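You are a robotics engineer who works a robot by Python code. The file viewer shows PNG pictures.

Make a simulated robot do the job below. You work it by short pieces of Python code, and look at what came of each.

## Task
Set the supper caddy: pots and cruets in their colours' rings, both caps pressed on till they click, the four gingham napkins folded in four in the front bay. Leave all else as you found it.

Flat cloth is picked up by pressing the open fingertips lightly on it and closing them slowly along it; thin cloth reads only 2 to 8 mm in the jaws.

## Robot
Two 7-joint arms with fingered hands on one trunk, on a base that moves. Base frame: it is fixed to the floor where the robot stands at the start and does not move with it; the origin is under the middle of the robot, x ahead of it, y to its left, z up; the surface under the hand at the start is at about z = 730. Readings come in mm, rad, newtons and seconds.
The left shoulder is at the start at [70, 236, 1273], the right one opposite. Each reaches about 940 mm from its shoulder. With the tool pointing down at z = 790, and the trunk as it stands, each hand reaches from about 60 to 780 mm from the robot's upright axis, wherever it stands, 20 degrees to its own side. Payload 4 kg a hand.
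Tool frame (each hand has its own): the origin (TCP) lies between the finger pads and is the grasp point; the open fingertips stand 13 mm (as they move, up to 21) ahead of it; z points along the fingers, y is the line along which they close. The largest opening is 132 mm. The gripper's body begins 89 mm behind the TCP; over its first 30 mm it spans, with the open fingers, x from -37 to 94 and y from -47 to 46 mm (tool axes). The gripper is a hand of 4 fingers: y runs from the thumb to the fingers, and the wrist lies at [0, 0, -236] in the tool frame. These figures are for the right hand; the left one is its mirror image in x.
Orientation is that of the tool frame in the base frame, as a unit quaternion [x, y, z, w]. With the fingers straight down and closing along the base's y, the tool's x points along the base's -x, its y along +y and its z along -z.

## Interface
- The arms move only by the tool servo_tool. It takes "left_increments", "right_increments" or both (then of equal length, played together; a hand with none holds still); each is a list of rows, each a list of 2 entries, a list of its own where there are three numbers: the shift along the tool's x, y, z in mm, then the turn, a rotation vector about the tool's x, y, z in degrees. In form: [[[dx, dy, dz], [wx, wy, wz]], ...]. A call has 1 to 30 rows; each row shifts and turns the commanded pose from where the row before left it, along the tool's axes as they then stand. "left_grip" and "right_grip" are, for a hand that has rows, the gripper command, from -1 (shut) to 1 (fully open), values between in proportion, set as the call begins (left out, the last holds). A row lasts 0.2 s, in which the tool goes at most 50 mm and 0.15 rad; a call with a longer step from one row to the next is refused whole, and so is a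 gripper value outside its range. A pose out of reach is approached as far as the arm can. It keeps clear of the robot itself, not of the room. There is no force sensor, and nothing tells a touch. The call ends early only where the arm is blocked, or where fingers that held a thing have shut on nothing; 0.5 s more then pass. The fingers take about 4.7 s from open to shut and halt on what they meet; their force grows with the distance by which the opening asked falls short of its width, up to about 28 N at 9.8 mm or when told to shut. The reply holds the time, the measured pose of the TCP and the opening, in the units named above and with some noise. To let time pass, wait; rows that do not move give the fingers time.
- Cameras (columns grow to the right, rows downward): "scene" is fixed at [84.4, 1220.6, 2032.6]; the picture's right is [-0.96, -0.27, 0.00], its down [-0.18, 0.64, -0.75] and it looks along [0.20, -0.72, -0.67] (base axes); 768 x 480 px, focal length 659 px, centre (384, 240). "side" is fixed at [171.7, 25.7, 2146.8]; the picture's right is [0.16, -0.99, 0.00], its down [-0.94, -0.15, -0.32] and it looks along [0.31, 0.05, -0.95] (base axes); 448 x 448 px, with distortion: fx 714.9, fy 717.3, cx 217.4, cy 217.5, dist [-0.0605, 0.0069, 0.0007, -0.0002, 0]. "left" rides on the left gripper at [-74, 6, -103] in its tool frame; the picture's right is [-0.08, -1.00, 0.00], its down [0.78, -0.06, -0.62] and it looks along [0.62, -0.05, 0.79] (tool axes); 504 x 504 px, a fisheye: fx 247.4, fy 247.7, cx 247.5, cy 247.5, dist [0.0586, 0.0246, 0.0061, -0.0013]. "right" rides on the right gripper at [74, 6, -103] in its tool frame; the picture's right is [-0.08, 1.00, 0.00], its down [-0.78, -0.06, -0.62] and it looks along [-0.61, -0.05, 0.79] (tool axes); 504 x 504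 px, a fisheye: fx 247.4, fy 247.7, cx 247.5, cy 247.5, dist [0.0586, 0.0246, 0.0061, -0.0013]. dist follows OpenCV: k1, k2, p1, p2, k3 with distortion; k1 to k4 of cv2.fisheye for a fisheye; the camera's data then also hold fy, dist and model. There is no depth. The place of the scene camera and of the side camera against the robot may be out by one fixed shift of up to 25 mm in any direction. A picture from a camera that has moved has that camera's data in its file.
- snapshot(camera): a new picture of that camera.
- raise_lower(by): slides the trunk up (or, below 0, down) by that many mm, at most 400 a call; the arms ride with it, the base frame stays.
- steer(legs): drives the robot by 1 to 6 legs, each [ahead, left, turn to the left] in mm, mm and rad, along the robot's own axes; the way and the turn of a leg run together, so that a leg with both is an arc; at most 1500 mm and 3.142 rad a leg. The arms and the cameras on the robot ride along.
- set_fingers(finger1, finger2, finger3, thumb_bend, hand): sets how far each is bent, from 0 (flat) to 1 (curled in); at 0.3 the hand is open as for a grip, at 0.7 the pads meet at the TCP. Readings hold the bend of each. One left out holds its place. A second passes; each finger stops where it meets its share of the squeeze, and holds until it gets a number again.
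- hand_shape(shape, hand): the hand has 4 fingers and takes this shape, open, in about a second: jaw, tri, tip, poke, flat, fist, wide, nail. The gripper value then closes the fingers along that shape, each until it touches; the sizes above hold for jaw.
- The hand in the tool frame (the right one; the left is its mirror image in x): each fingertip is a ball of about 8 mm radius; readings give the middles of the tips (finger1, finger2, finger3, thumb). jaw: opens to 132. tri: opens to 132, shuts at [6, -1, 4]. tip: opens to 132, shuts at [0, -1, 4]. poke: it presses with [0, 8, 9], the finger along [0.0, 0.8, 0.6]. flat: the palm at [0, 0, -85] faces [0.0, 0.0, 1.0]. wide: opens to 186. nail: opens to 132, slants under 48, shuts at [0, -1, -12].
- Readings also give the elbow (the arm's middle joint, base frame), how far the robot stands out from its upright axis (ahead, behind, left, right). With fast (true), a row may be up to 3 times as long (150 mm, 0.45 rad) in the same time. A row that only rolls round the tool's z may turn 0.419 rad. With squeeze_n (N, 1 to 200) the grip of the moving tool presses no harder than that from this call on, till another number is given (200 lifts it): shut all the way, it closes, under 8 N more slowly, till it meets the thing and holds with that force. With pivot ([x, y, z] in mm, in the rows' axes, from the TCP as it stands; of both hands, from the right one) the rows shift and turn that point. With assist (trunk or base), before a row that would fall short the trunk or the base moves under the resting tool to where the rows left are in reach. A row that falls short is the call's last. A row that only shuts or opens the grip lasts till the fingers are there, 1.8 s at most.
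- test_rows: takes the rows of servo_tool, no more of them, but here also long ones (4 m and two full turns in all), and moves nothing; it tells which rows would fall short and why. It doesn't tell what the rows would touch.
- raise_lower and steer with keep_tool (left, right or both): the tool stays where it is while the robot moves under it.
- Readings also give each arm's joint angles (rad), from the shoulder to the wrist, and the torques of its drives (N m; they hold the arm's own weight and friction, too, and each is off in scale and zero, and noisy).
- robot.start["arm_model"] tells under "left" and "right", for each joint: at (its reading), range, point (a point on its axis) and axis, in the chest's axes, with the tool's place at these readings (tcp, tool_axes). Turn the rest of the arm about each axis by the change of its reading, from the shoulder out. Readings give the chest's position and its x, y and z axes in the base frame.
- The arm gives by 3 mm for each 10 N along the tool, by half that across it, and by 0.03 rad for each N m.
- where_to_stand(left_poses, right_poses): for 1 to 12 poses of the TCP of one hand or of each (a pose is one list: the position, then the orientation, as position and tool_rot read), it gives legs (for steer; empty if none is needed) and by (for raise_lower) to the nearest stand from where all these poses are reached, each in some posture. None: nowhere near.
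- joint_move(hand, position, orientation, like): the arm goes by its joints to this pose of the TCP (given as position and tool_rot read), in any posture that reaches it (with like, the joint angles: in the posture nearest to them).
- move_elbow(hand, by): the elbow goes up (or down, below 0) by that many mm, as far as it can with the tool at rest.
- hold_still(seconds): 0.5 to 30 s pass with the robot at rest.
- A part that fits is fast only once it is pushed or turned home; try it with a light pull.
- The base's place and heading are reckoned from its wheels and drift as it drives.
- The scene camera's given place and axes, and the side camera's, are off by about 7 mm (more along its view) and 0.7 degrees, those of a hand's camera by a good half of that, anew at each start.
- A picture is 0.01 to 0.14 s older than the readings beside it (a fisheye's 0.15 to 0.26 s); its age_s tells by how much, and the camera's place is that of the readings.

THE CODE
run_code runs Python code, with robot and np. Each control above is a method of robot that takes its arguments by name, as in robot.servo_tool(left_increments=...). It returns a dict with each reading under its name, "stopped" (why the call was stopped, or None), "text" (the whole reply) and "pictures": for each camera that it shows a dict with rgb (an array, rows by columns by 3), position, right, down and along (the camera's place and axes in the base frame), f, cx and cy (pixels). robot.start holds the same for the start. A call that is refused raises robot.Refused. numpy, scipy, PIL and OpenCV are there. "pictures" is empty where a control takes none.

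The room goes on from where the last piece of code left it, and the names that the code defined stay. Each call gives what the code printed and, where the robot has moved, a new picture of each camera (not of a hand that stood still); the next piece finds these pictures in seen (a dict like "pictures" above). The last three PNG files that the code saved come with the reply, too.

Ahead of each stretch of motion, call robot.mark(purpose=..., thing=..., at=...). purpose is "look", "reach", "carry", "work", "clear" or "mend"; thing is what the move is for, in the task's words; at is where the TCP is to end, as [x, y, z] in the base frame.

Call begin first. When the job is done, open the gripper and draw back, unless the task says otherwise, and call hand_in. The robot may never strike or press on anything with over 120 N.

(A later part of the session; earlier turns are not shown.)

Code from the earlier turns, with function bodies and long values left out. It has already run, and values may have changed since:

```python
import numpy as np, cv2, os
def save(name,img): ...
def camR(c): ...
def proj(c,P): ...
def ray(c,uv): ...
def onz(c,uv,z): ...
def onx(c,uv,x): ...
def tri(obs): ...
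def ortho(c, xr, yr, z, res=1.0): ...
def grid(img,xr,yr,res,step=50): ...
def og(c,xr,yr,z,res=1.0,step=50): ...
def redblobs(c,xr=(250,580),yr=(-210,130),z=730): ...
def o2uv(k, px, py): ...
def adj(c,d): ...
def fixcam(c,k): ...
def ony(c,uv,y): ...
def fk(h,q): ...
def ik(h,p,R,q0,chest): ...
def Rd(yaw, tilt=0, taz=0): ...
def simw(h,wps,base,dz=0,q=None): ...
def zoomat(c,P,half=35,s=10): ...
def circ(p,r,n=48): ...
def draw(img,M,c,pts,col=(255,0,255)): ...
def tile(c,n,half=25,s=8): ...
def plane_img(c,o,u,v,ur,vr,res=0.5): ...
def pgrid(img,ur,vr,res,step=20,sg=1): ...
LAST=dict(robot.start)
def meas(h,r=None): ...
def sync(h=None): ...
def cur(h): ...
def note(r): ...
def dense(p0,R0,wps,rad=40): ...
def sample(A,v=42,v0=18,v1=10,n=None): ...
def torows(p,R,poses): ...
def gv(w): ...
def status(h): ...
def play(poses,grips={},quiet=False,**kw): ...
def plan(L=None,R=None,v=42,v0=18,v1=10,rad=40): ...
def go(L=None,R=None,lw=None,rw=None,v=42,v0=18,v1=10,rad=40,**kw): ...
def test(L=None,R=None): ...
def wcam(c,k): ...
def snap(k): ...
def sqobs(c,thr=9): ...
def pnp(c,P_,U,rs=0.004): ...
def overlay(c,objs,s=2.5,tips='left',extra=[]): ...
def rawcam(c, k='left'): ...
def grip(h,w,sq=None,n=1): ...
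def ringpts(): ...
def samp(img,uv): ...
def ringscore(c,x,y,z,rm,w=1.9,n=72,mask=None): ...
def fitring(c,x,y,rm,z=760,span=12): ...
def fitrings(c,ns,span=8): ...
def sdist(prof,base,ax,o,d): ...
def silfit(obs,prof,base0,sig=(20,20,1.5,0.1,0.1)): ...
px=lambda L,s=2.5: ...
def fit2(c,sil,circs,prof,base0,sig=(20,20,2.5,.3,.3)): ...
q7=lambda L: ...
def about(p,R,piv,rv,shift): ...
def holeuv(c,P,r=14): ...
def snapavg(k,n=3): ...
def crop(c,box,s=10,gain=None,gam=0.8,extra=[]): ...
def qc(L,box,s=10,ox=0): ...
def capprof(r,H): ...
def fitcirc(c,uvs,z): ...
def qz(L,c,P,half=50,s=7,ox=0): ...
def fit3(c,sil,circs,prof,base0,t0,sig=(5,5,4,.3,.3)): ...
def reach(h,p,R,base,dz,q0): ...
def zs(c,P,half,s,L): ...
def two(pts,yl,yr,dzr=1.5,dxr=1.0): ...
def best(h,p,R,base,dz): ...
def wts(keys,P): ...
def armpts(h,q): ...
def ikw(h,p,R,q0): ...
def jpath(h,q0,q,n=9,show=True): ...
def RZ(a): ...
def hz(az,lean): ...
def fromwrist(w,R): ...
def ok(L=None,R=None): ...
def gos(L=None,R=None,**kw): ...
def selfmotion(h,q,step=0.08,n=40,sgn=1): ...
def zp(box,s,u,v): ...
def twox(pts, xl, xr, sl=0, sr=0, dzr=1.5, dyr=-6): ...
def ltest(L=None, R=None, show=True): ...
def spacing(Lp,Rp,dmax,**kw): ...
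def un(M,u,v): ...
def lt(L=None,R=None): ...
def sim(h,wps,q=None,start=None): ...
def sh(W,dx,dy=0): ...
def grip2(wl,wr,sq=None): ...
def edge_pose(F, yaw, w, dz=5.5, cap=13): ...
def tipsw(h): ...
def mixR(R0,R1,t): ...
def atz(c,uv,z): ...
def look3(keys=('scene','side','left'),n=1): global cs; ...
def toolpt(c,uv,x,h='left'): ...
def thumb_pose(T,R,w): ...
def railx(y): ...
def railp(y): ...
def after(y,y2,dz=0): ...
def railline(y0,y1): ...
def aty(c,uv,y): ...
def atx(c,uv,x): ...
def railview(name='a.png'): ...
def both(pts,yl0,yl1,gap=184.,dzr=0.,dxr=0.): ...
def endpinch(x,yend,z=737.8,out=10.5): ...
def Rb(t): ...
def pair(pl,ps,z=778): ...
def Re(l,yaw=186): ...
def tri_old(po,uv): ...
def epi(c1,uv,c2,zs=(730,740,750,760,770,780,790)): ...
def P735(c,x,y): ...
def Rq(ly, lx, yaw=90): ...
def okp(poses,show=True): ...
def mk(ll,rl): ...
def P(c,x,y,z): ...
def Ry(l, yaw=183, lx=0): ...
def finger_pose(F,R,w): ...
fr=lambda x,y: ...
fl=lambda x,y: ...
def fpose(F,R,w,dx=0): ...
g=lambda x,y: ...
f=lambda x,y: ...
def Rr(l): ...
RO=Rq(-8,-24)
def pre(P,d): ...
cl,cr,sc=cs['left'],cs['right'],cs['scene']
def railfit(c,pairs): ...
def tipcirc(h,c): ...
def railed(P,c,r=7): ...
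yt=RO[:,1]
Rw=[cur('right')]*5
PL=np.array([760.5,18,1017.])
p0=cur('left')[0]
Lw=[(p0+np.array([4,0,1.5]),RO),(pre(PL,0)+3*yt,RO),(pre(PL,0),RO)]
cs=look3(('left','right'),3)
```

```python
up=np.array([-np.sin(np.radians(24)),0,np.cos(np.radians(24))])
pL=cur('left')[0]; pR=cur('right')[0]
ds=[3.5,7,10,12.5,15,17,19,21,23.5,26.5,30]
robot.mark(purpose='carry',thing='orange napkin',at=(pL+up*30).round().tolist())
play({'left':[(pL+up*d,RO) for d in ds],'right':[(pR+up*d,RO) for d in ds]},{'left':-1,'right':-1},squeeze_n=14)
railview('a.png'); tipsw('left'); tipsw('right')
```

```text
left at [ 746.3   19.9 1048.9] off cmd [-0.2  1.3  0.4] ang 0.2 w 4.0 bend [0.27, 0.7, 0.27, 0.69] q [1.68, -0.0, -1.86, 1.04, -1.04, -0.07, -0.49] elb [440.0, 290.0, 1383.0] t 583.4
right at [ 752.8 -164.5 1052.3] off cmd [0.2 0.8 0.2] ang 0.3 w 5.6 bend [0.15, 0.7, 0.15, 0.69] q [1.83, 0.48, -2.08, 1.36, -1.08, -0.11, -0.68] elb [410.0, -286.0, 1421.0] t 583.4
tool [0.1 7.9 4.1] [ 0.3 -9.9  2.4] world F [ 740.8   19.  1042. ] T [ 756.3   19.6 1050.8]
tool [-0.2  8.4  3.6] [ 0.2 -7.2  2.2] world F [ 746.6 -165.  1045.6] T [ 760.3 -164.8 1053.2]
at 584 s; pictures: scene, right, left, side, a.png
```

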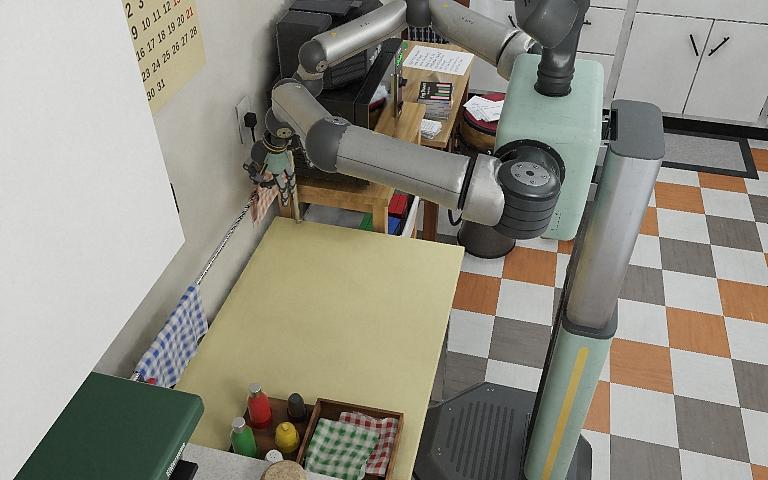

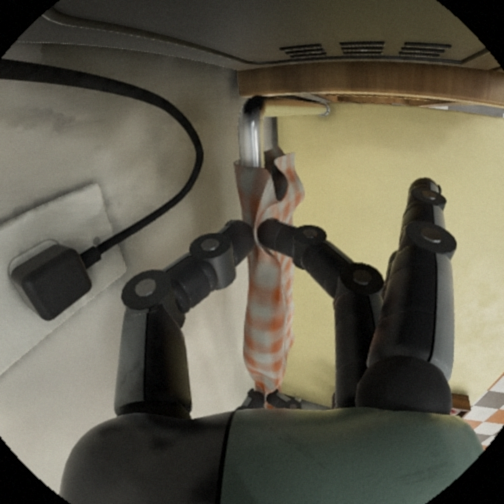

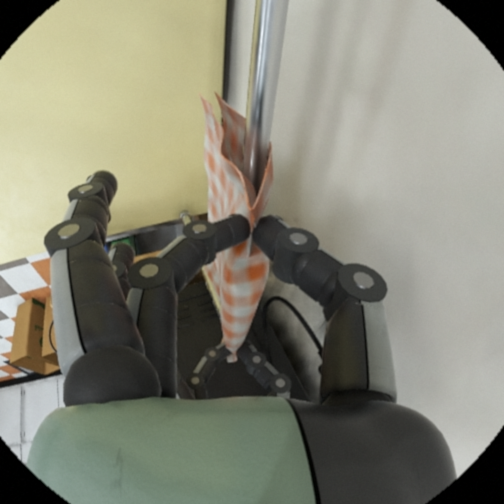

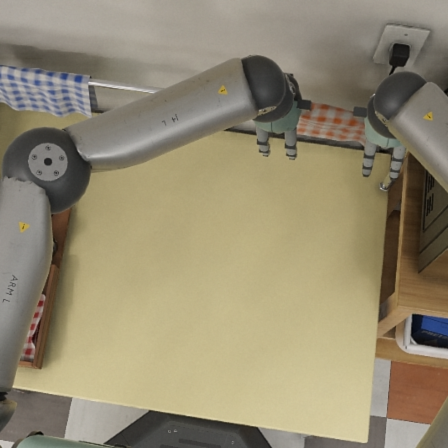

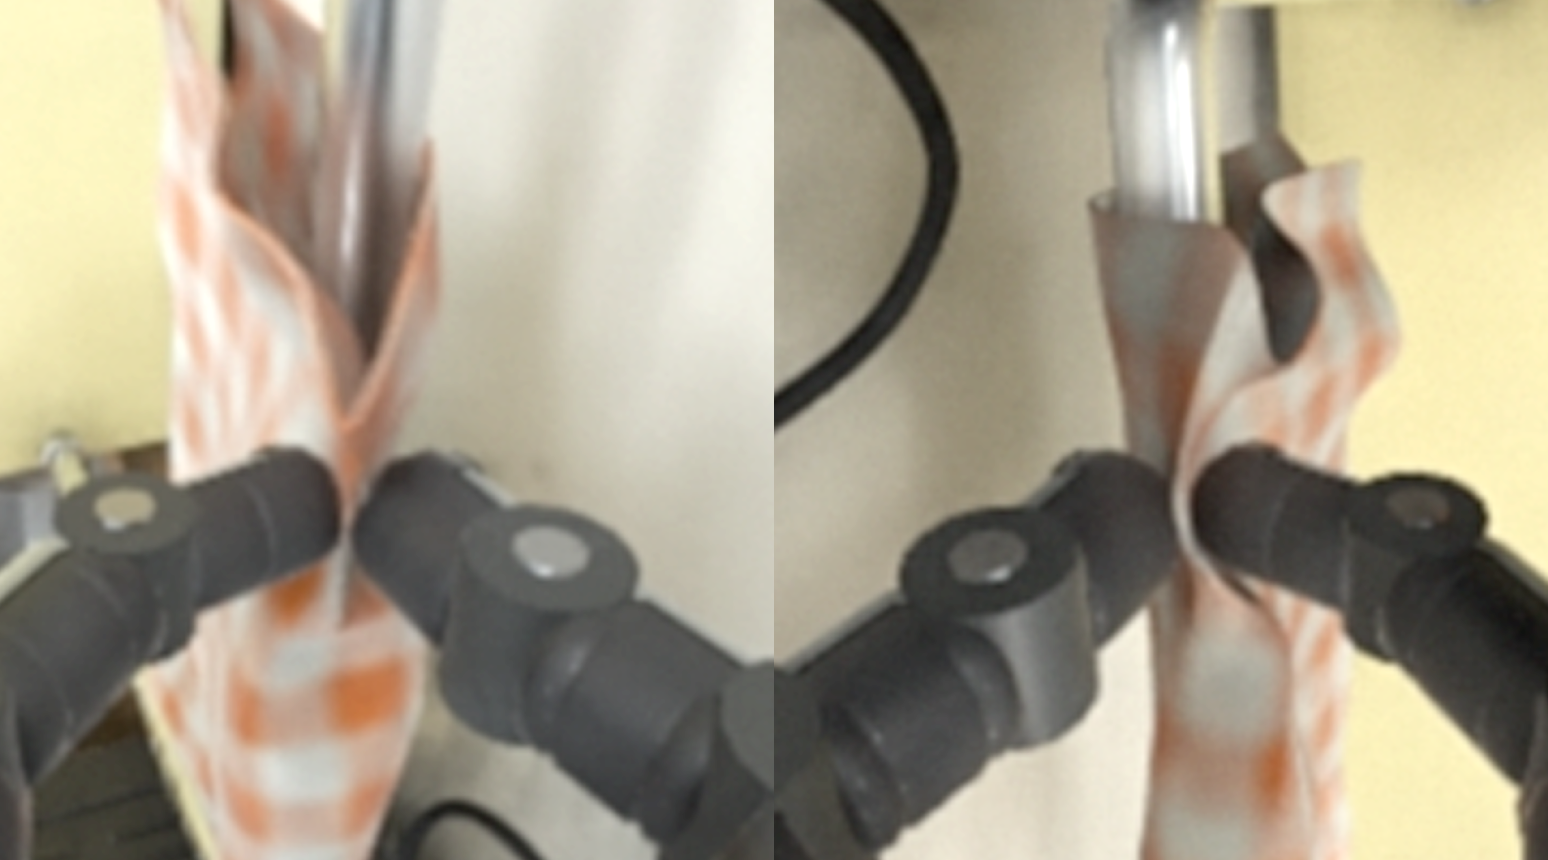

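```python
wp=[((724,21,1105),RO),((680,40,1138),Rq(-5,-22)),((600,130,1105),Rq(0,-15)),((440,310,1010),Rq(9,-6))]
Lw=[(np.array(p,float),R) for p,R in wp]; Rw=[(np.array(p,float)+[6,-184,3],R) for p,R in wp]
pl=plan(Lw,Rw,v=36,v0=14,v1=12)
if okp(pl):
    robot.mark(purpose='carry',thing='orange napkin',at=[440,310,1010])
    play(pl)
    r=note(robot.steer(legs=[[0,119,0]])); print(r['stopped'],r['robot x, y, heading']); sync(); status('left'); status('right')
    cs=look3(('left','right','scene'),2)
    save('a.png',crop(cs['scene'],(240,260,440,480),4.5))
```

```text
left at [ 440.4  310.8 1010.7] off cmd [0.4 0.8 0.7] ang 0.2 w 4.0 bend [0.27, 0.7, 0.27, 0.69] q [1.95, 0.68, -2.16, 2.29, -1.28, -0.11, -0.04] elb [366.0, 519.0, 1442.0] t 588.8
right at [ 446.9  126.8 1013.2] off cmd [0.9 0.8 0.2] ang 0.2 w 5.2 bend [0.15, 0.7, 0.15, 0.69] q [1.74, 0.19, -1.85, 1.99, -1.15, -0.09, 0.22] elb [439.0, -185.0, 1402.0] t 588.8
None [24.2, 210.2, 0.004]
left at [ 440.1  435.  1010.2] off cmd [0. 0. 0.] ang 0.0 w 4.0 bend [0.27, 0.7, 0.27, 0.69] q [1.95, 0.68, -2.16, 2.29, -1.28, -0.11, -0.04] elb [366.0, 642.0, 1442.0] t 590.7
right at [ 445.9  251.1 1013.6] off cmd [0. 0. 0.] ang 0.0 w 5.2 bend [0.15, 0.7, 0.15, 0.69] q [1.74, 0.19, -1.84, 2.0, -1.15, -0.09, 0.23] elb [438.0, -61.0, 1402.0] t 590.7
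at 591 s; pictures: scene, right, left, side, a.png
```

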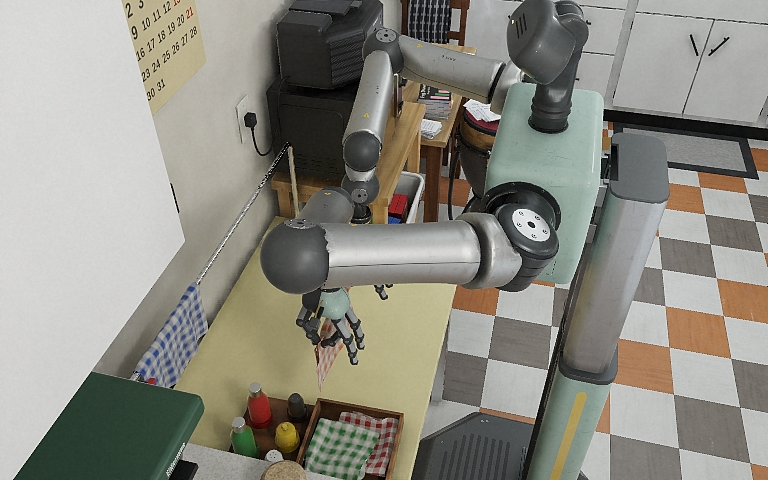

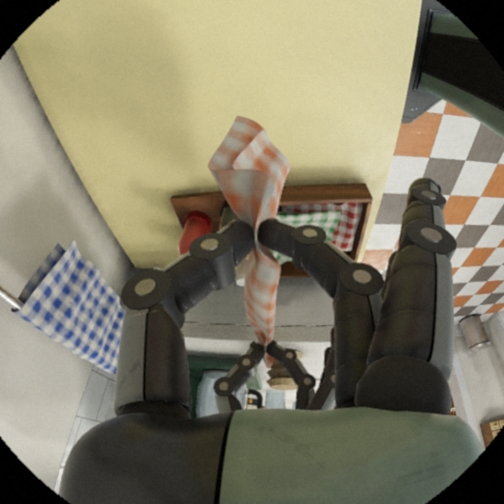

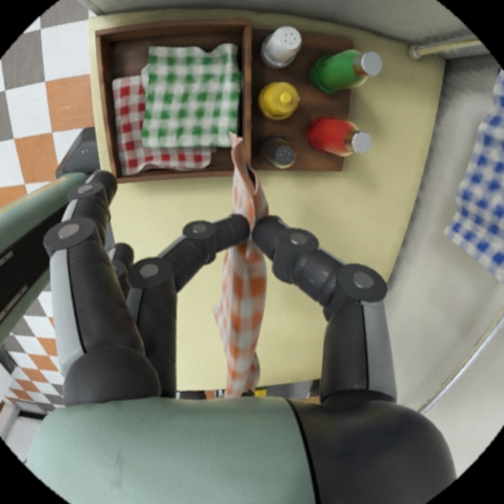

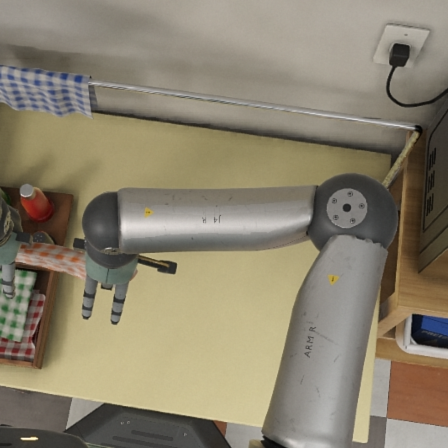

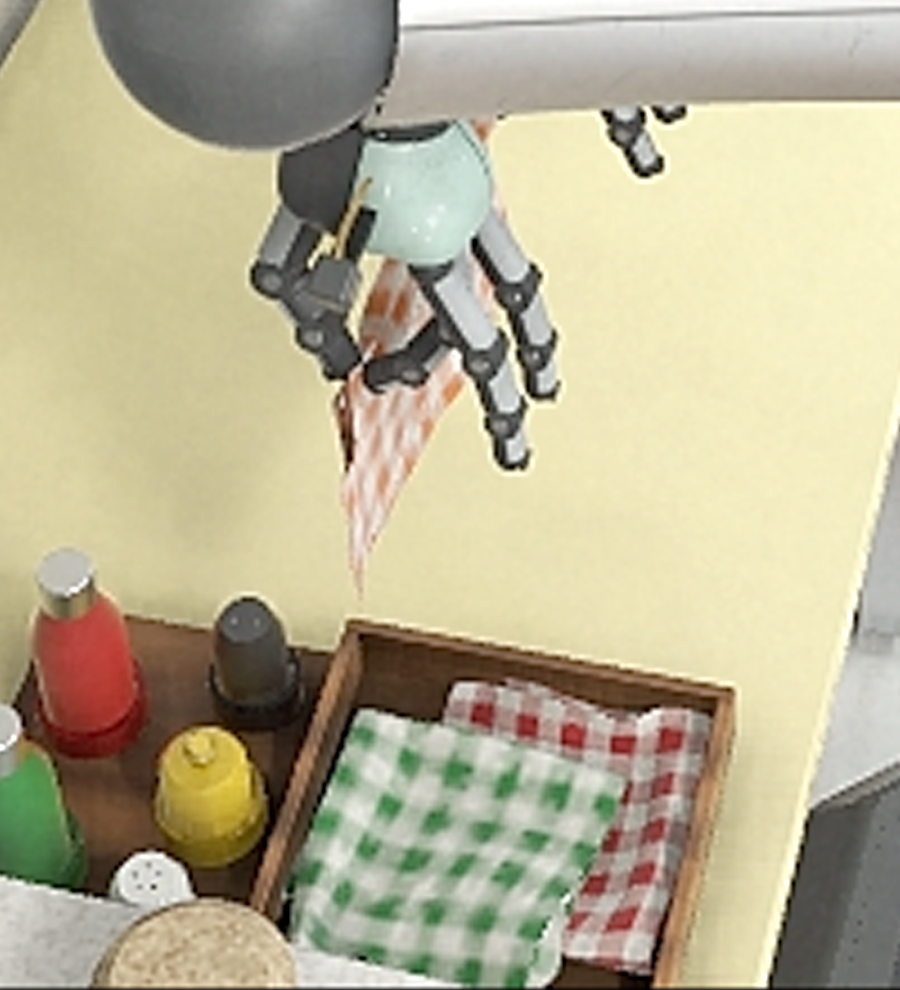

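```python
BASE=[24.2,210.2,0.23]
cs=look3(('left','right','scene','side'),3)
save('a.png',og(cs['left'],(240,640),(370,660),777,0.33,20))
save('b.png',crop(cs['right'],(190,100,330,300),5))
save('c.png',crop(cs['left'],(190,110,300,400),3.5))
```

```text
at 591 s; pictures: a.png, b.png, c.png
```

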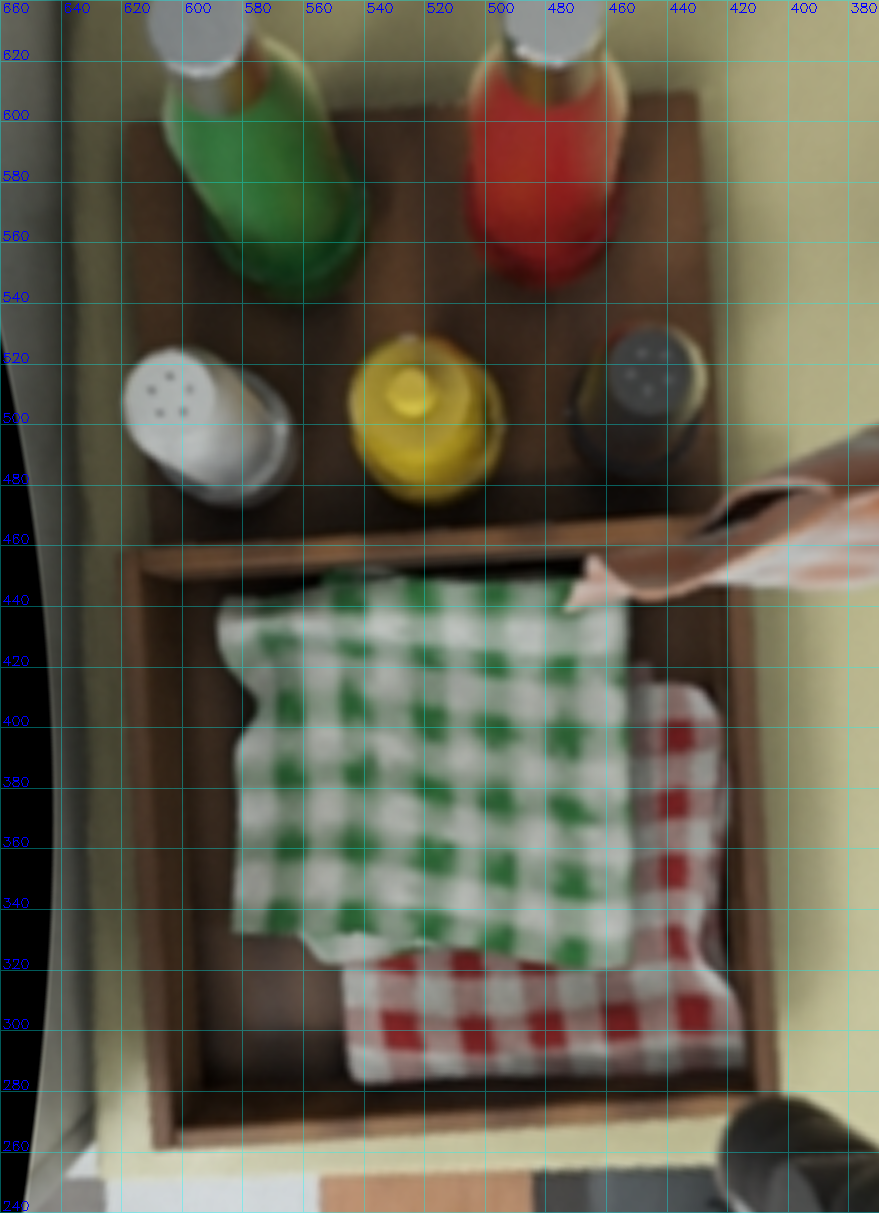

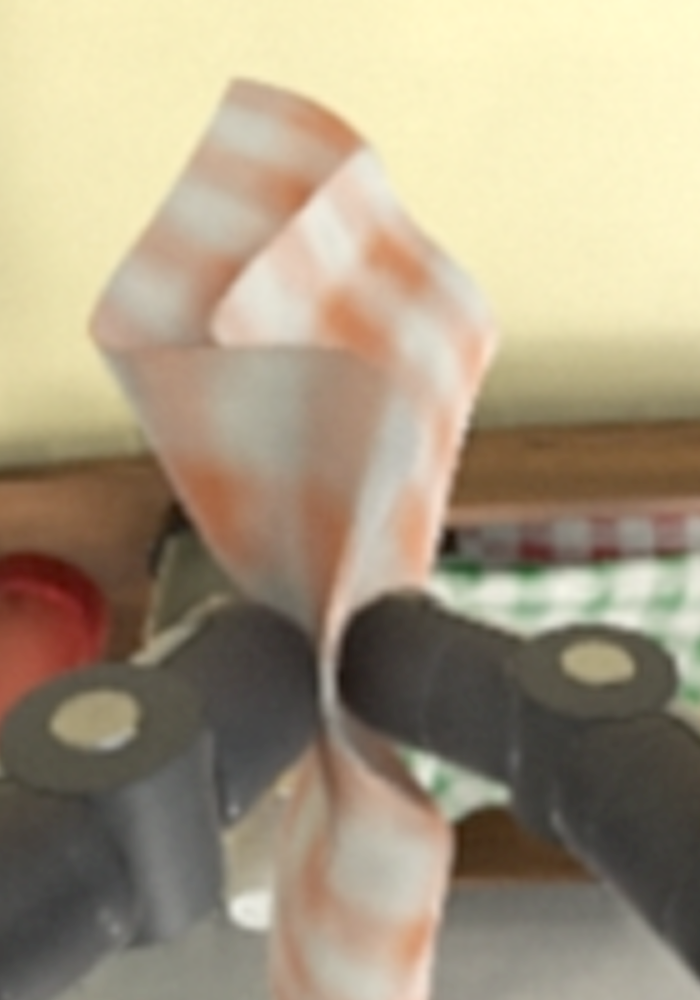

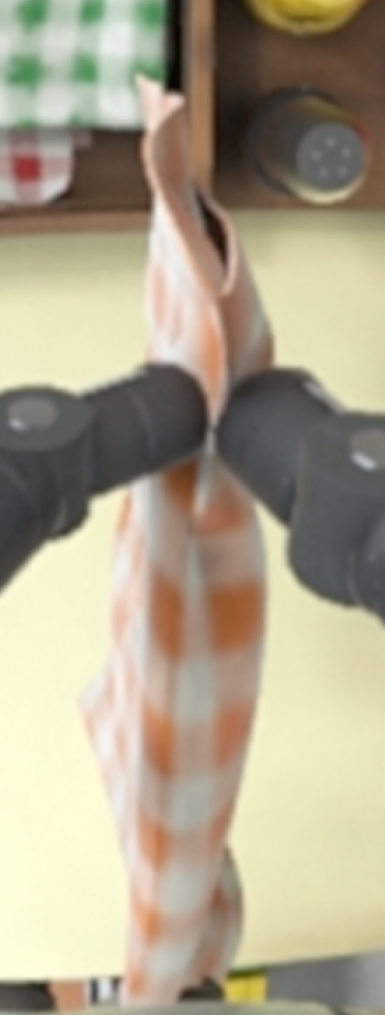

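```python
print(atz(cs['left'],(190+138/3.5,110+72/3.5),893),atz(cs['right'],(190+235/5,100+80/5),896))
RL_=Rq(20,0); RR_=Rq(7,10)
Lw=[((340,545,965),Rq(17,0)),((288,586,908),RL_)]
Rw=[((347,361,972),Rq(7,6)),((296,402,916),RR_)]
pl=plan(Lw,Rw,v=30,v0=14,v1=8)
if okp(pl):
    robot.mark(purpose='carry',thing='orange napkin',at=[288,586,908])
    play(pl)
    cs=look3(('left','right','scene'),2)
    save('a.png',crop(cs['scene'],(260,300,460,480),4.5))
    save('b.png',np.hstack([crop(cs['left'],(150,60,370,380),3),crop(cs['right'],(150,60,370,380),3)]))
```

```text
[433.7 479.4 893. ] [462.8 224.8 896. ]
left at [287.8 585.  907.7] off cmd [-0.2 -1.  -0.3] ang 0.2 w 4.0 bend [0.27, 0.7, 0.27, 0.69] q [1.71, 0.96, -2.5, 2.42, -1.31, -0.6, -0.11] elb [310.0, 718.0, 1359.0] t 593.7
right at [296.6 401.2 916. ] off cmd [ 0.6 -0.8  0. ] ang 0.5 w 5.2 bend [0.15, 0.7, 0.15, 0.69] q [1.46, -0.31, -1.9, 1.6, -1.11, -0.0, 0.34] elb [413.0, 107.0, 1308.0] t 593.7
at 594 s; pictures: scene, right, left, side, a.png, b.png
```

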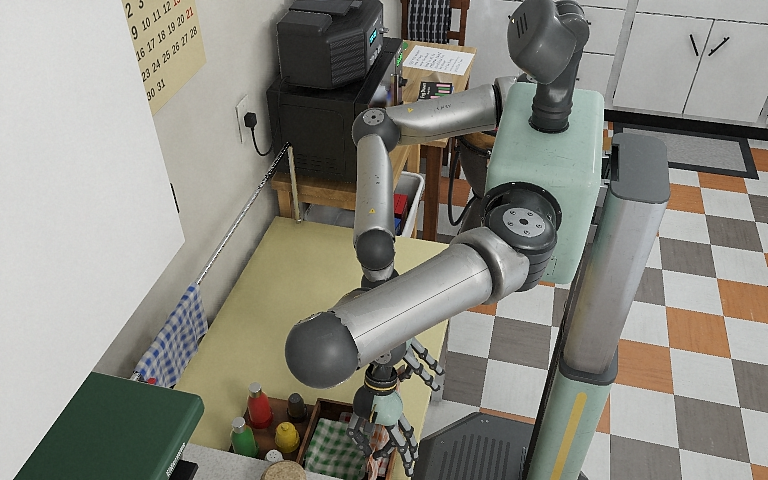

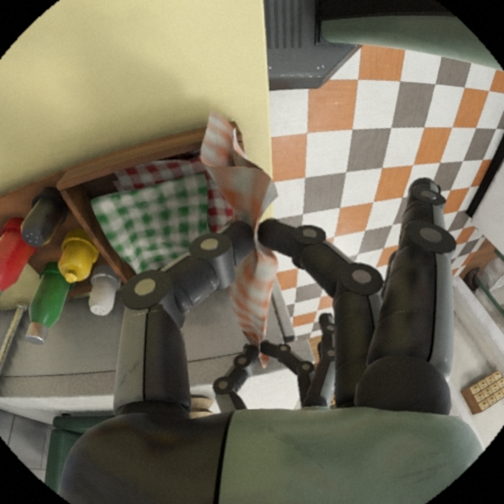

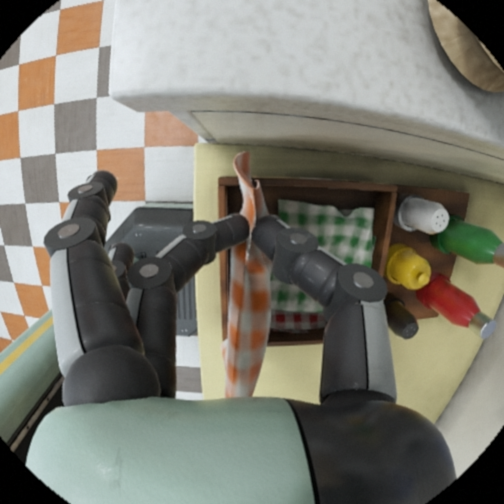

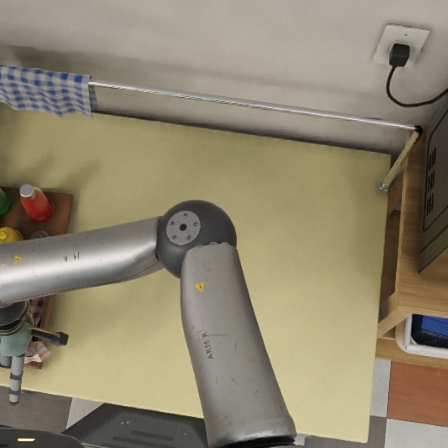

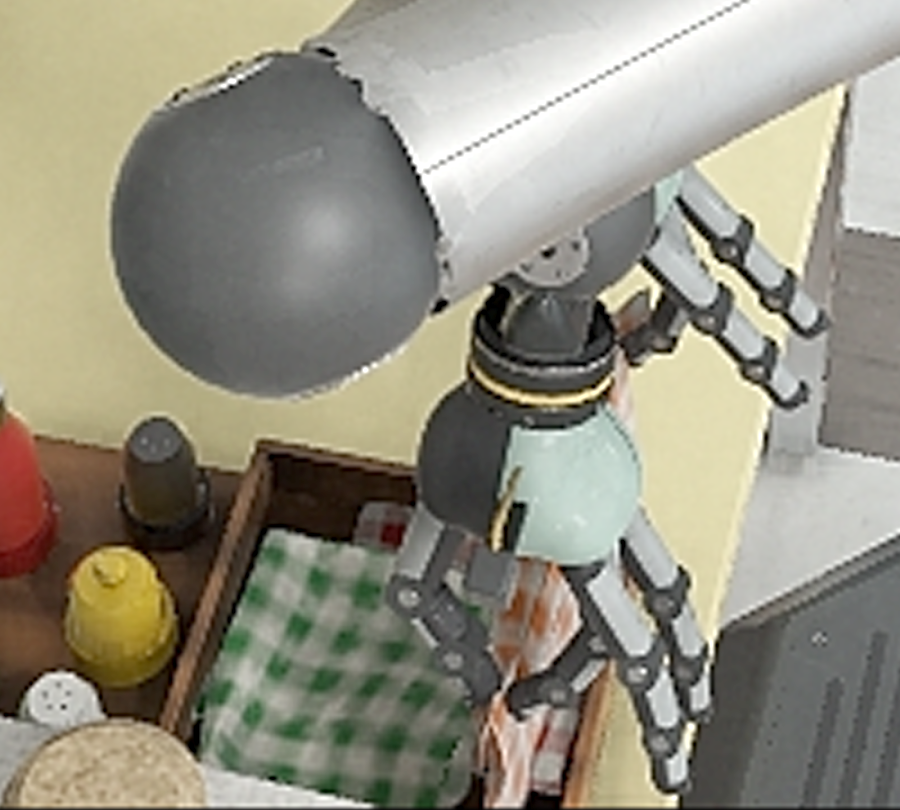

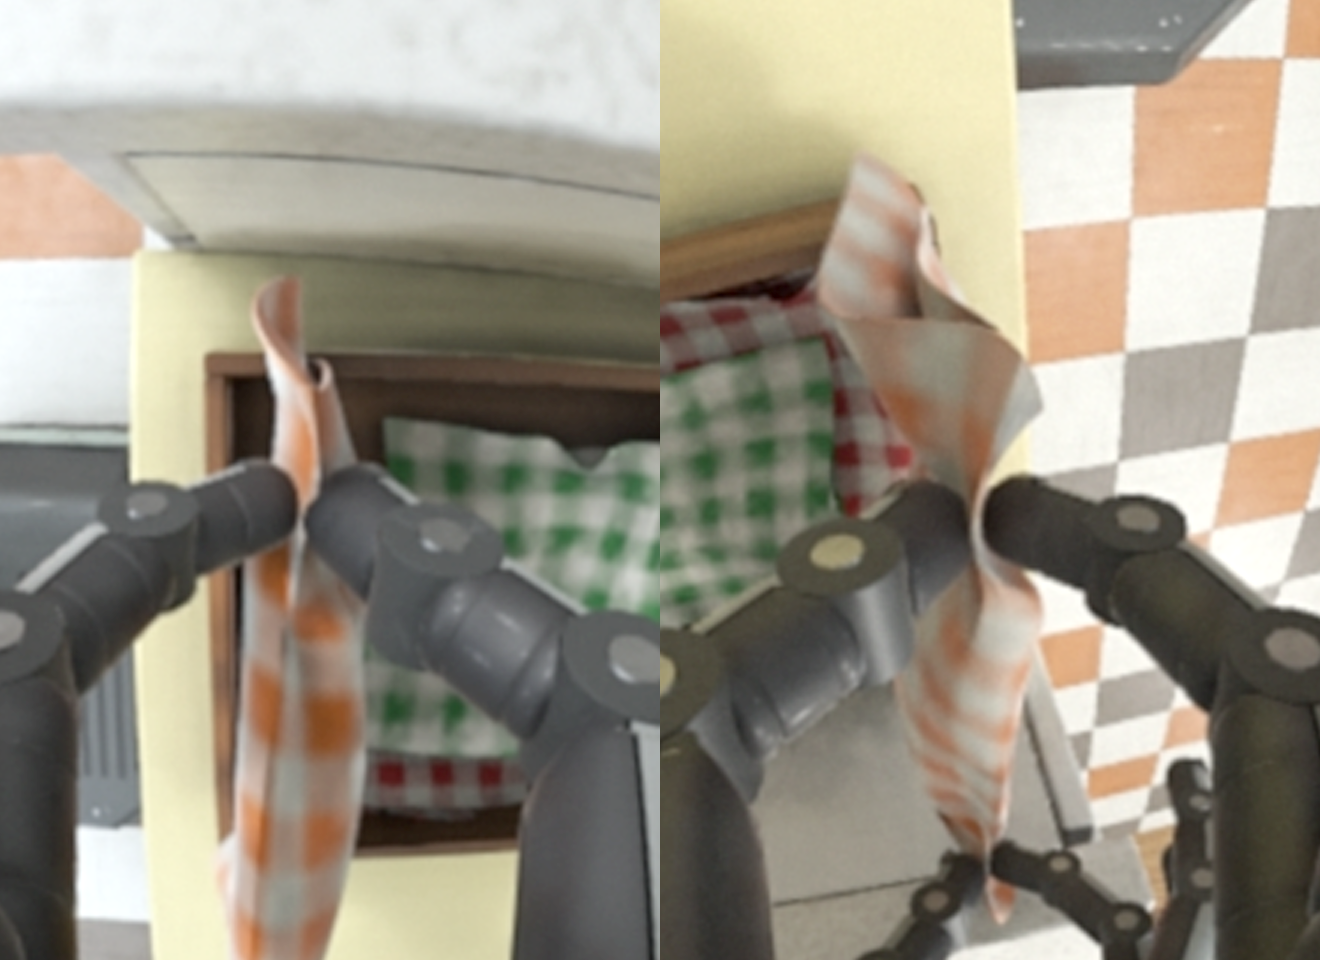

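```python
print(atz(cs['left'],(247,152),792),atz(cs['right'],(217,111),797))
path=[(310,887,10),(333,875,9),(360,856,8),(386,830,6),(403,799,4)]
Lw=[((x,583,z),RL_) for x,z,d in path]; Rw=[((x+7,400,z+d),RR_) for x,z,d in path]
pl=plan(Lw,Rw,v=15,v0=10,v1=7,rad=15)
if okp(pl):
    robot.mark(purpose='carry',thing='orange napkin',at=[403,583,799])
    play(pl)
    cs=look3(('left','right','scene'),2)
    save('a.png',crop(cs['scene'],(260,300,460,480),4.5))
    save('b.png',np.hstack([crop(cs['left'],(30,90,330,410),2.6),crop(cs['right'],(170,60,470,380),2.6)]))
```

```text
[286.1 634.2 792. ] [298.1 365.8 797. ]
left at [402.6 582.6 799. ] off cmd [-0.4 -0.4  0. ] ang 0.2 w 4.0 bend [0.27, 0.7, 0.27, 0.69] q [1.34, 0.85, -2.18, 1.85, -1.16, -0.54, -0.52] elb [331.0, 689.0, 1279.0] t 598.3
right at [410.5 400.4 802.9] off cmd [ 0.5  0.4 -0.1] ang 0.3 w 5.2 bend [0.15, 0.7, 0.15, 0.69] q [1.28, -0.37, -2.1, 1.01, -0.97, 0.16, -0.11] elb [390.0, 125.0, 1246.0] t 598.3
at 598 s; pictures: scene, right, left, side, a.png, b.png
```

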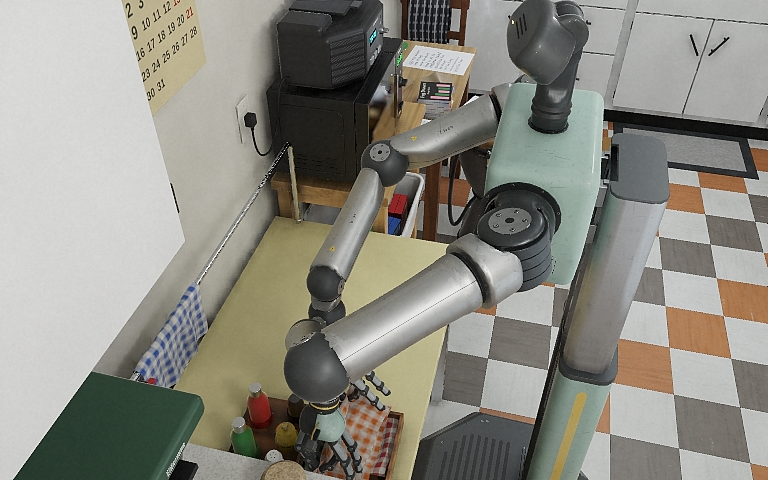

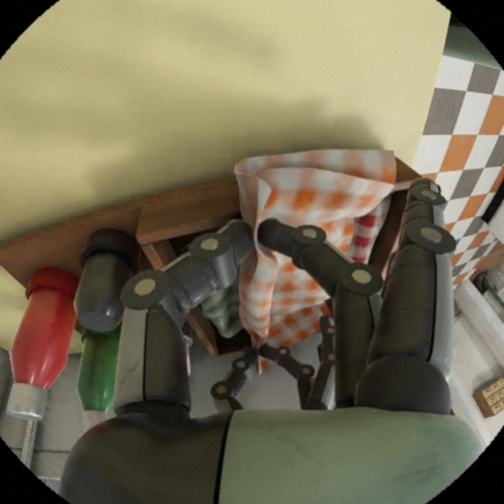

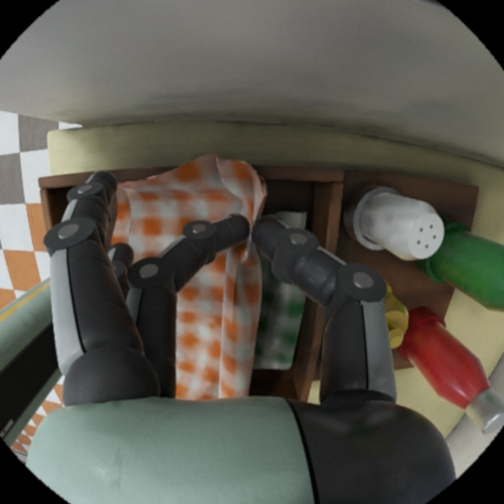

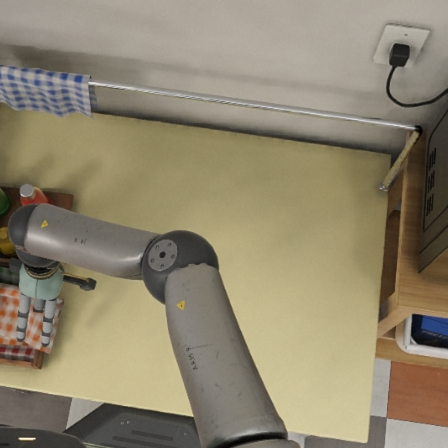

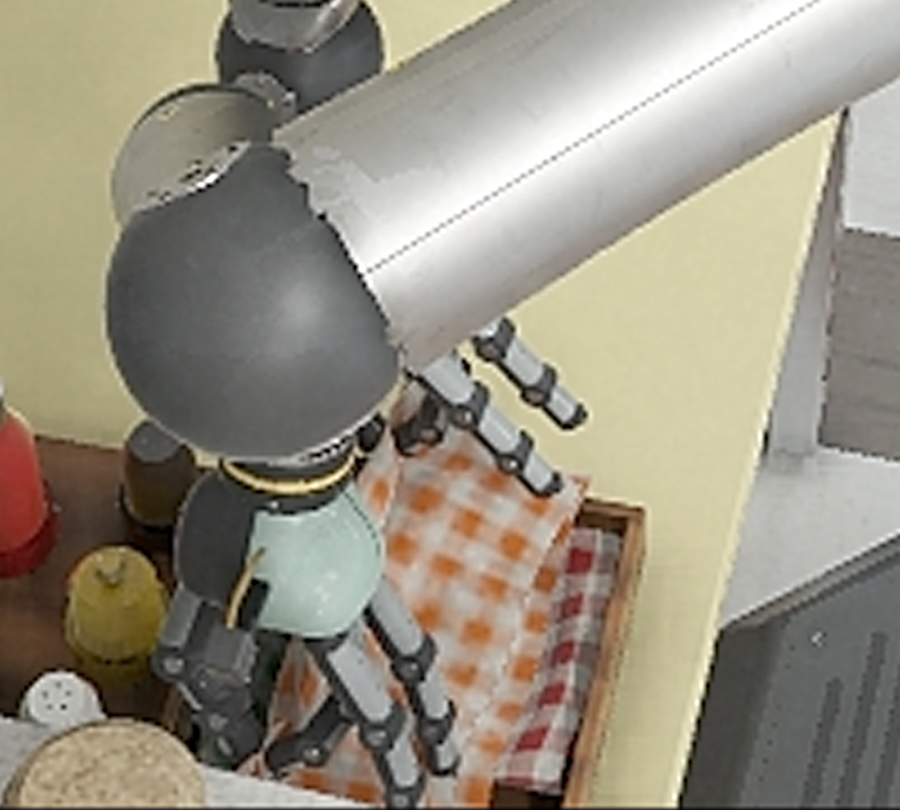

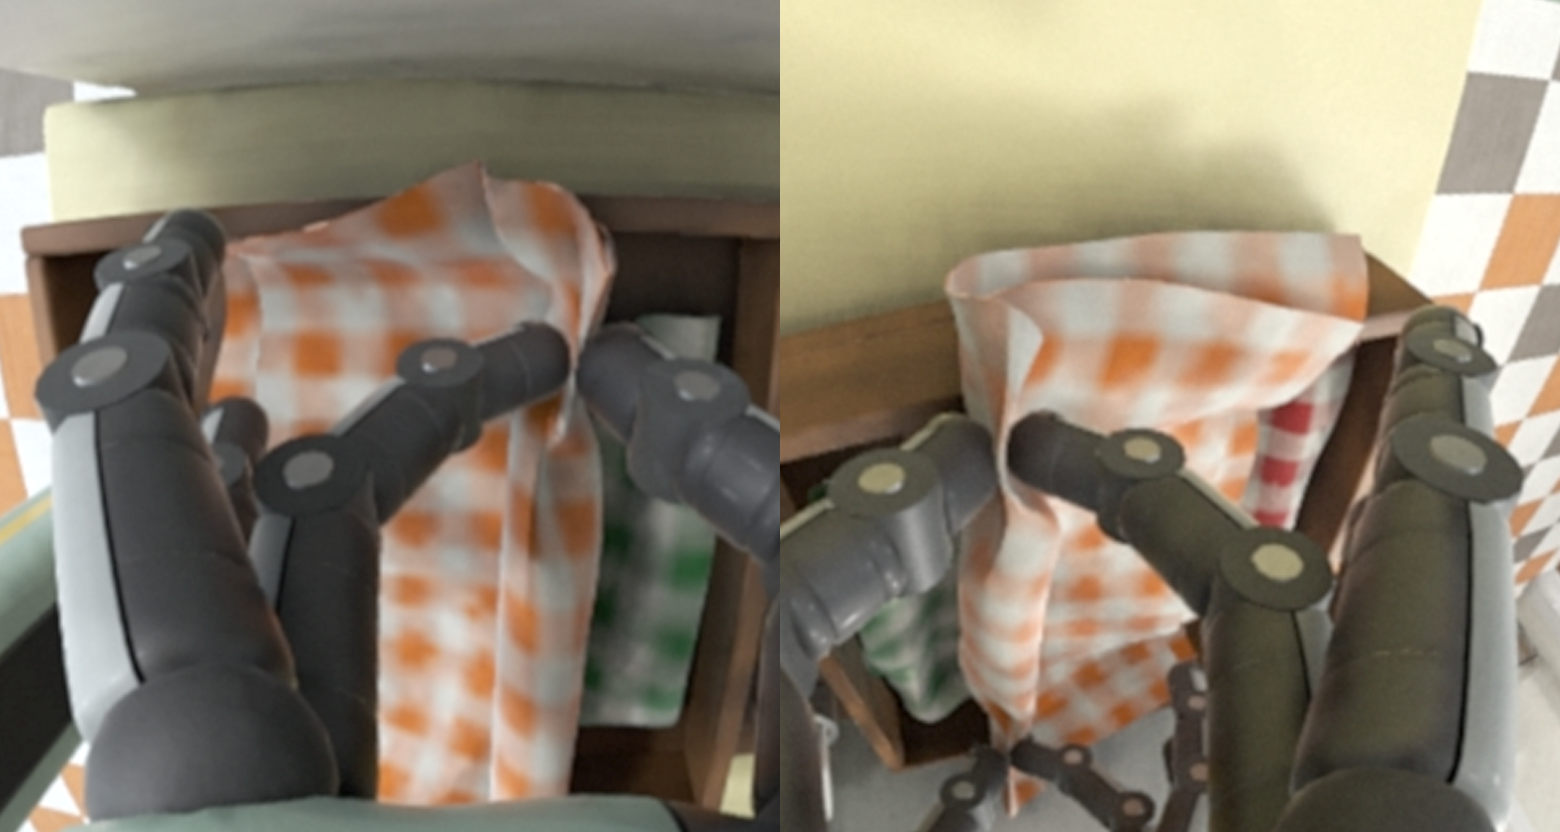

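```python
robot.mark(purpose='clear',thing='orange napkin',at=[400,560,880])
grip2(14,14)
pL=cur('left')[0]; pR=cur('right')[0]
Lw=[(pL+[2,-5,18],RL_),(pL+[0,-25,70],RL_),((395,470,915),Rq(15,0))]
Rw=[(pR+[2,-2,18],RR_),(pR+[4,-35,70],RR_),((470,240,935),Rq(6,0))]
pl=plan(Lw,Rw,v=28,v0=8,v1=18,rad=20)
if okp(pl):
    play(pl)
    cs=look3(('left','right','scene','side'),3)
    save('a.png',crop(cs['scene'],(280,370,420,480),6.5))
    save('b.png',og(cs['left'],(250,480),(350,640),777,0.3,20))
    save('c.png',crop(cs['right'],(230,130,430,330),4.5))
```

```text
w 14.0 14.0 [0.04, 0.66, 0.01, 0.66] [0.0, 0.66, 0.01, 0.66] None 599.6
left at [394.5 469.4 915.8] off cmd [-0.5 -0.6  0.8] ang 0.2 w 14.0 bend [0.04, 0.66, 0.01, 0.66] q [1.65, 0.66, -2.2, 2.19, -1.32, -0.3, -0.05] elb [385.0, 636.0, 1361.0] t 602.3
right at [470.3 239.6 935.4] off cmd [ 0.3 -0.4  0.4] ang 0.2 w 14.0 bend [0.0, 0.66, 0.01, 0.66] q [1.6, 0.14, -1.95, 1.74, -1.09, -0.04, 0.01] elb [442.0, -48.0, 1353.0] t 602.3
at 602 s; pictures: scene, right, left, side, a.png, b.png, c.png
```

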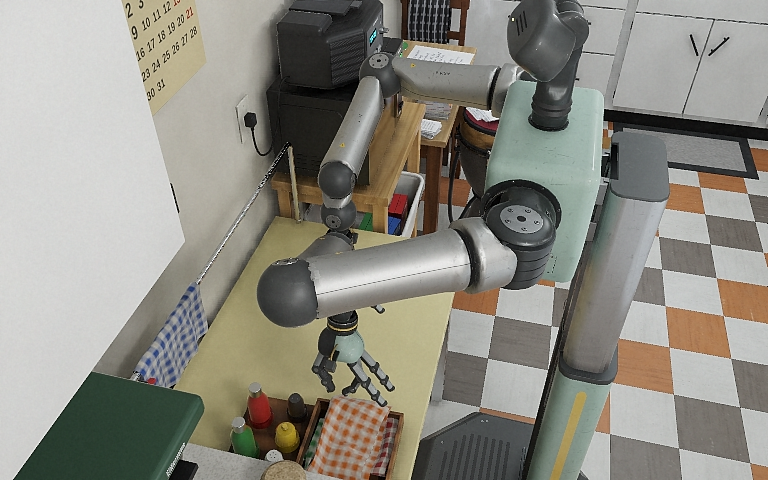

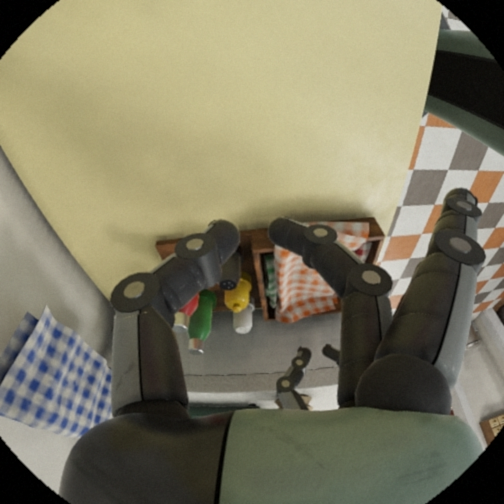

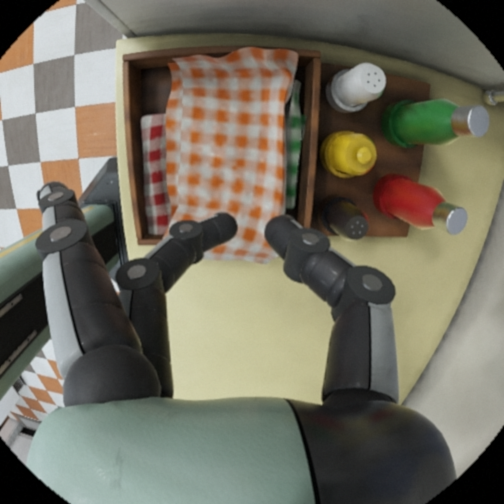

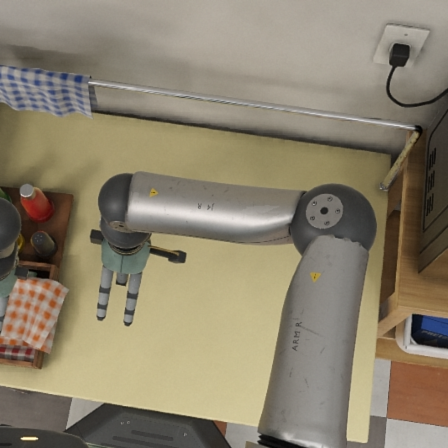

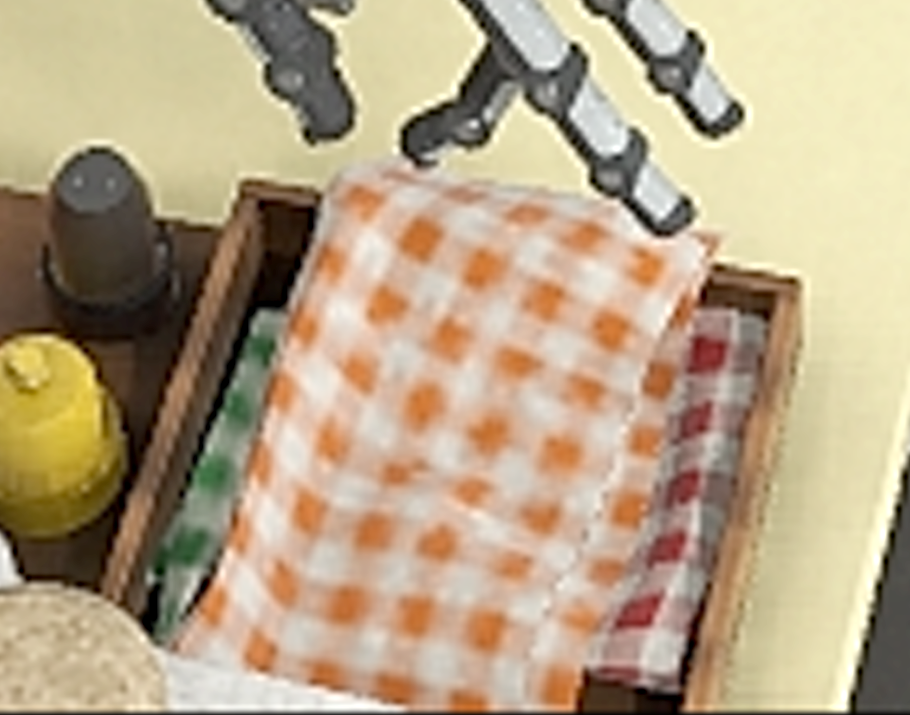

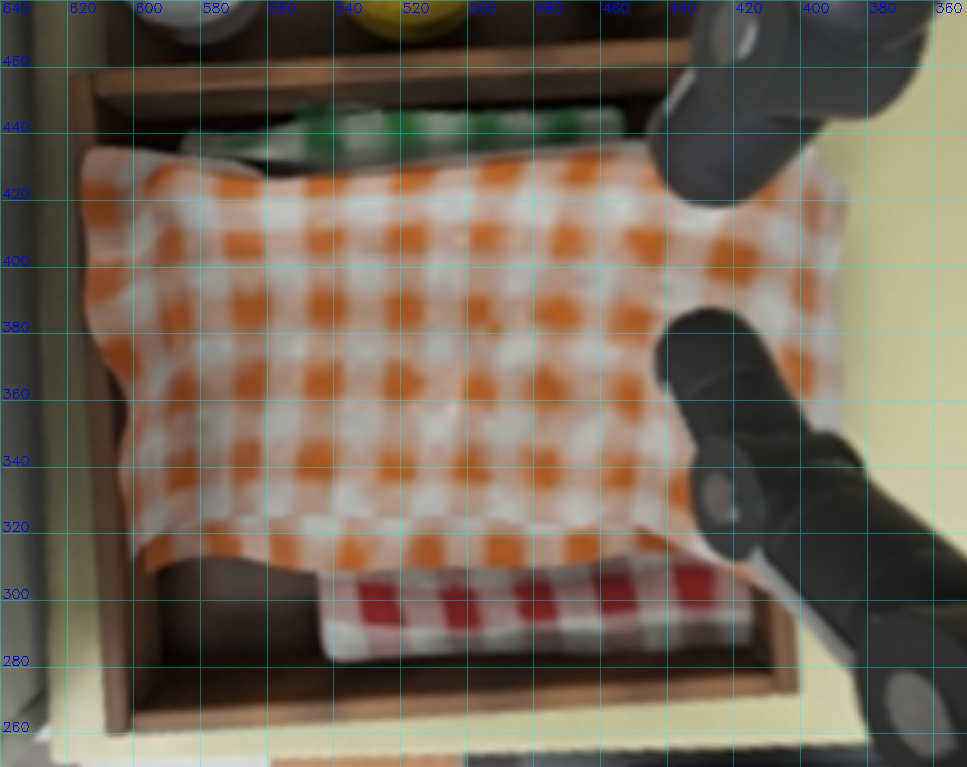

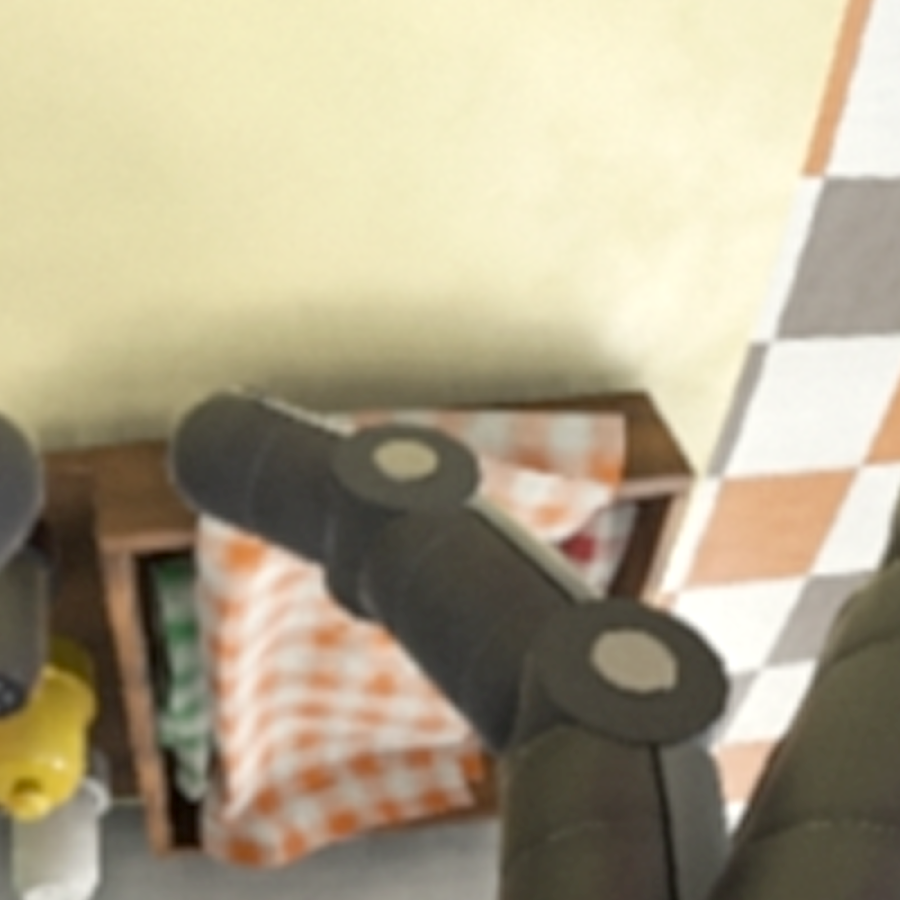

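```python
save('a.png',crop(cs['side'],(0,255,100,375),8))
save('b.png',og(cs['side'],(260,480),(350,480),770,0.25,10))
save('c.png',crop(cs['left'],(140,200,310,290),7))
```

```text
at 602 s; pictures: a.png, b.png, c.png
```

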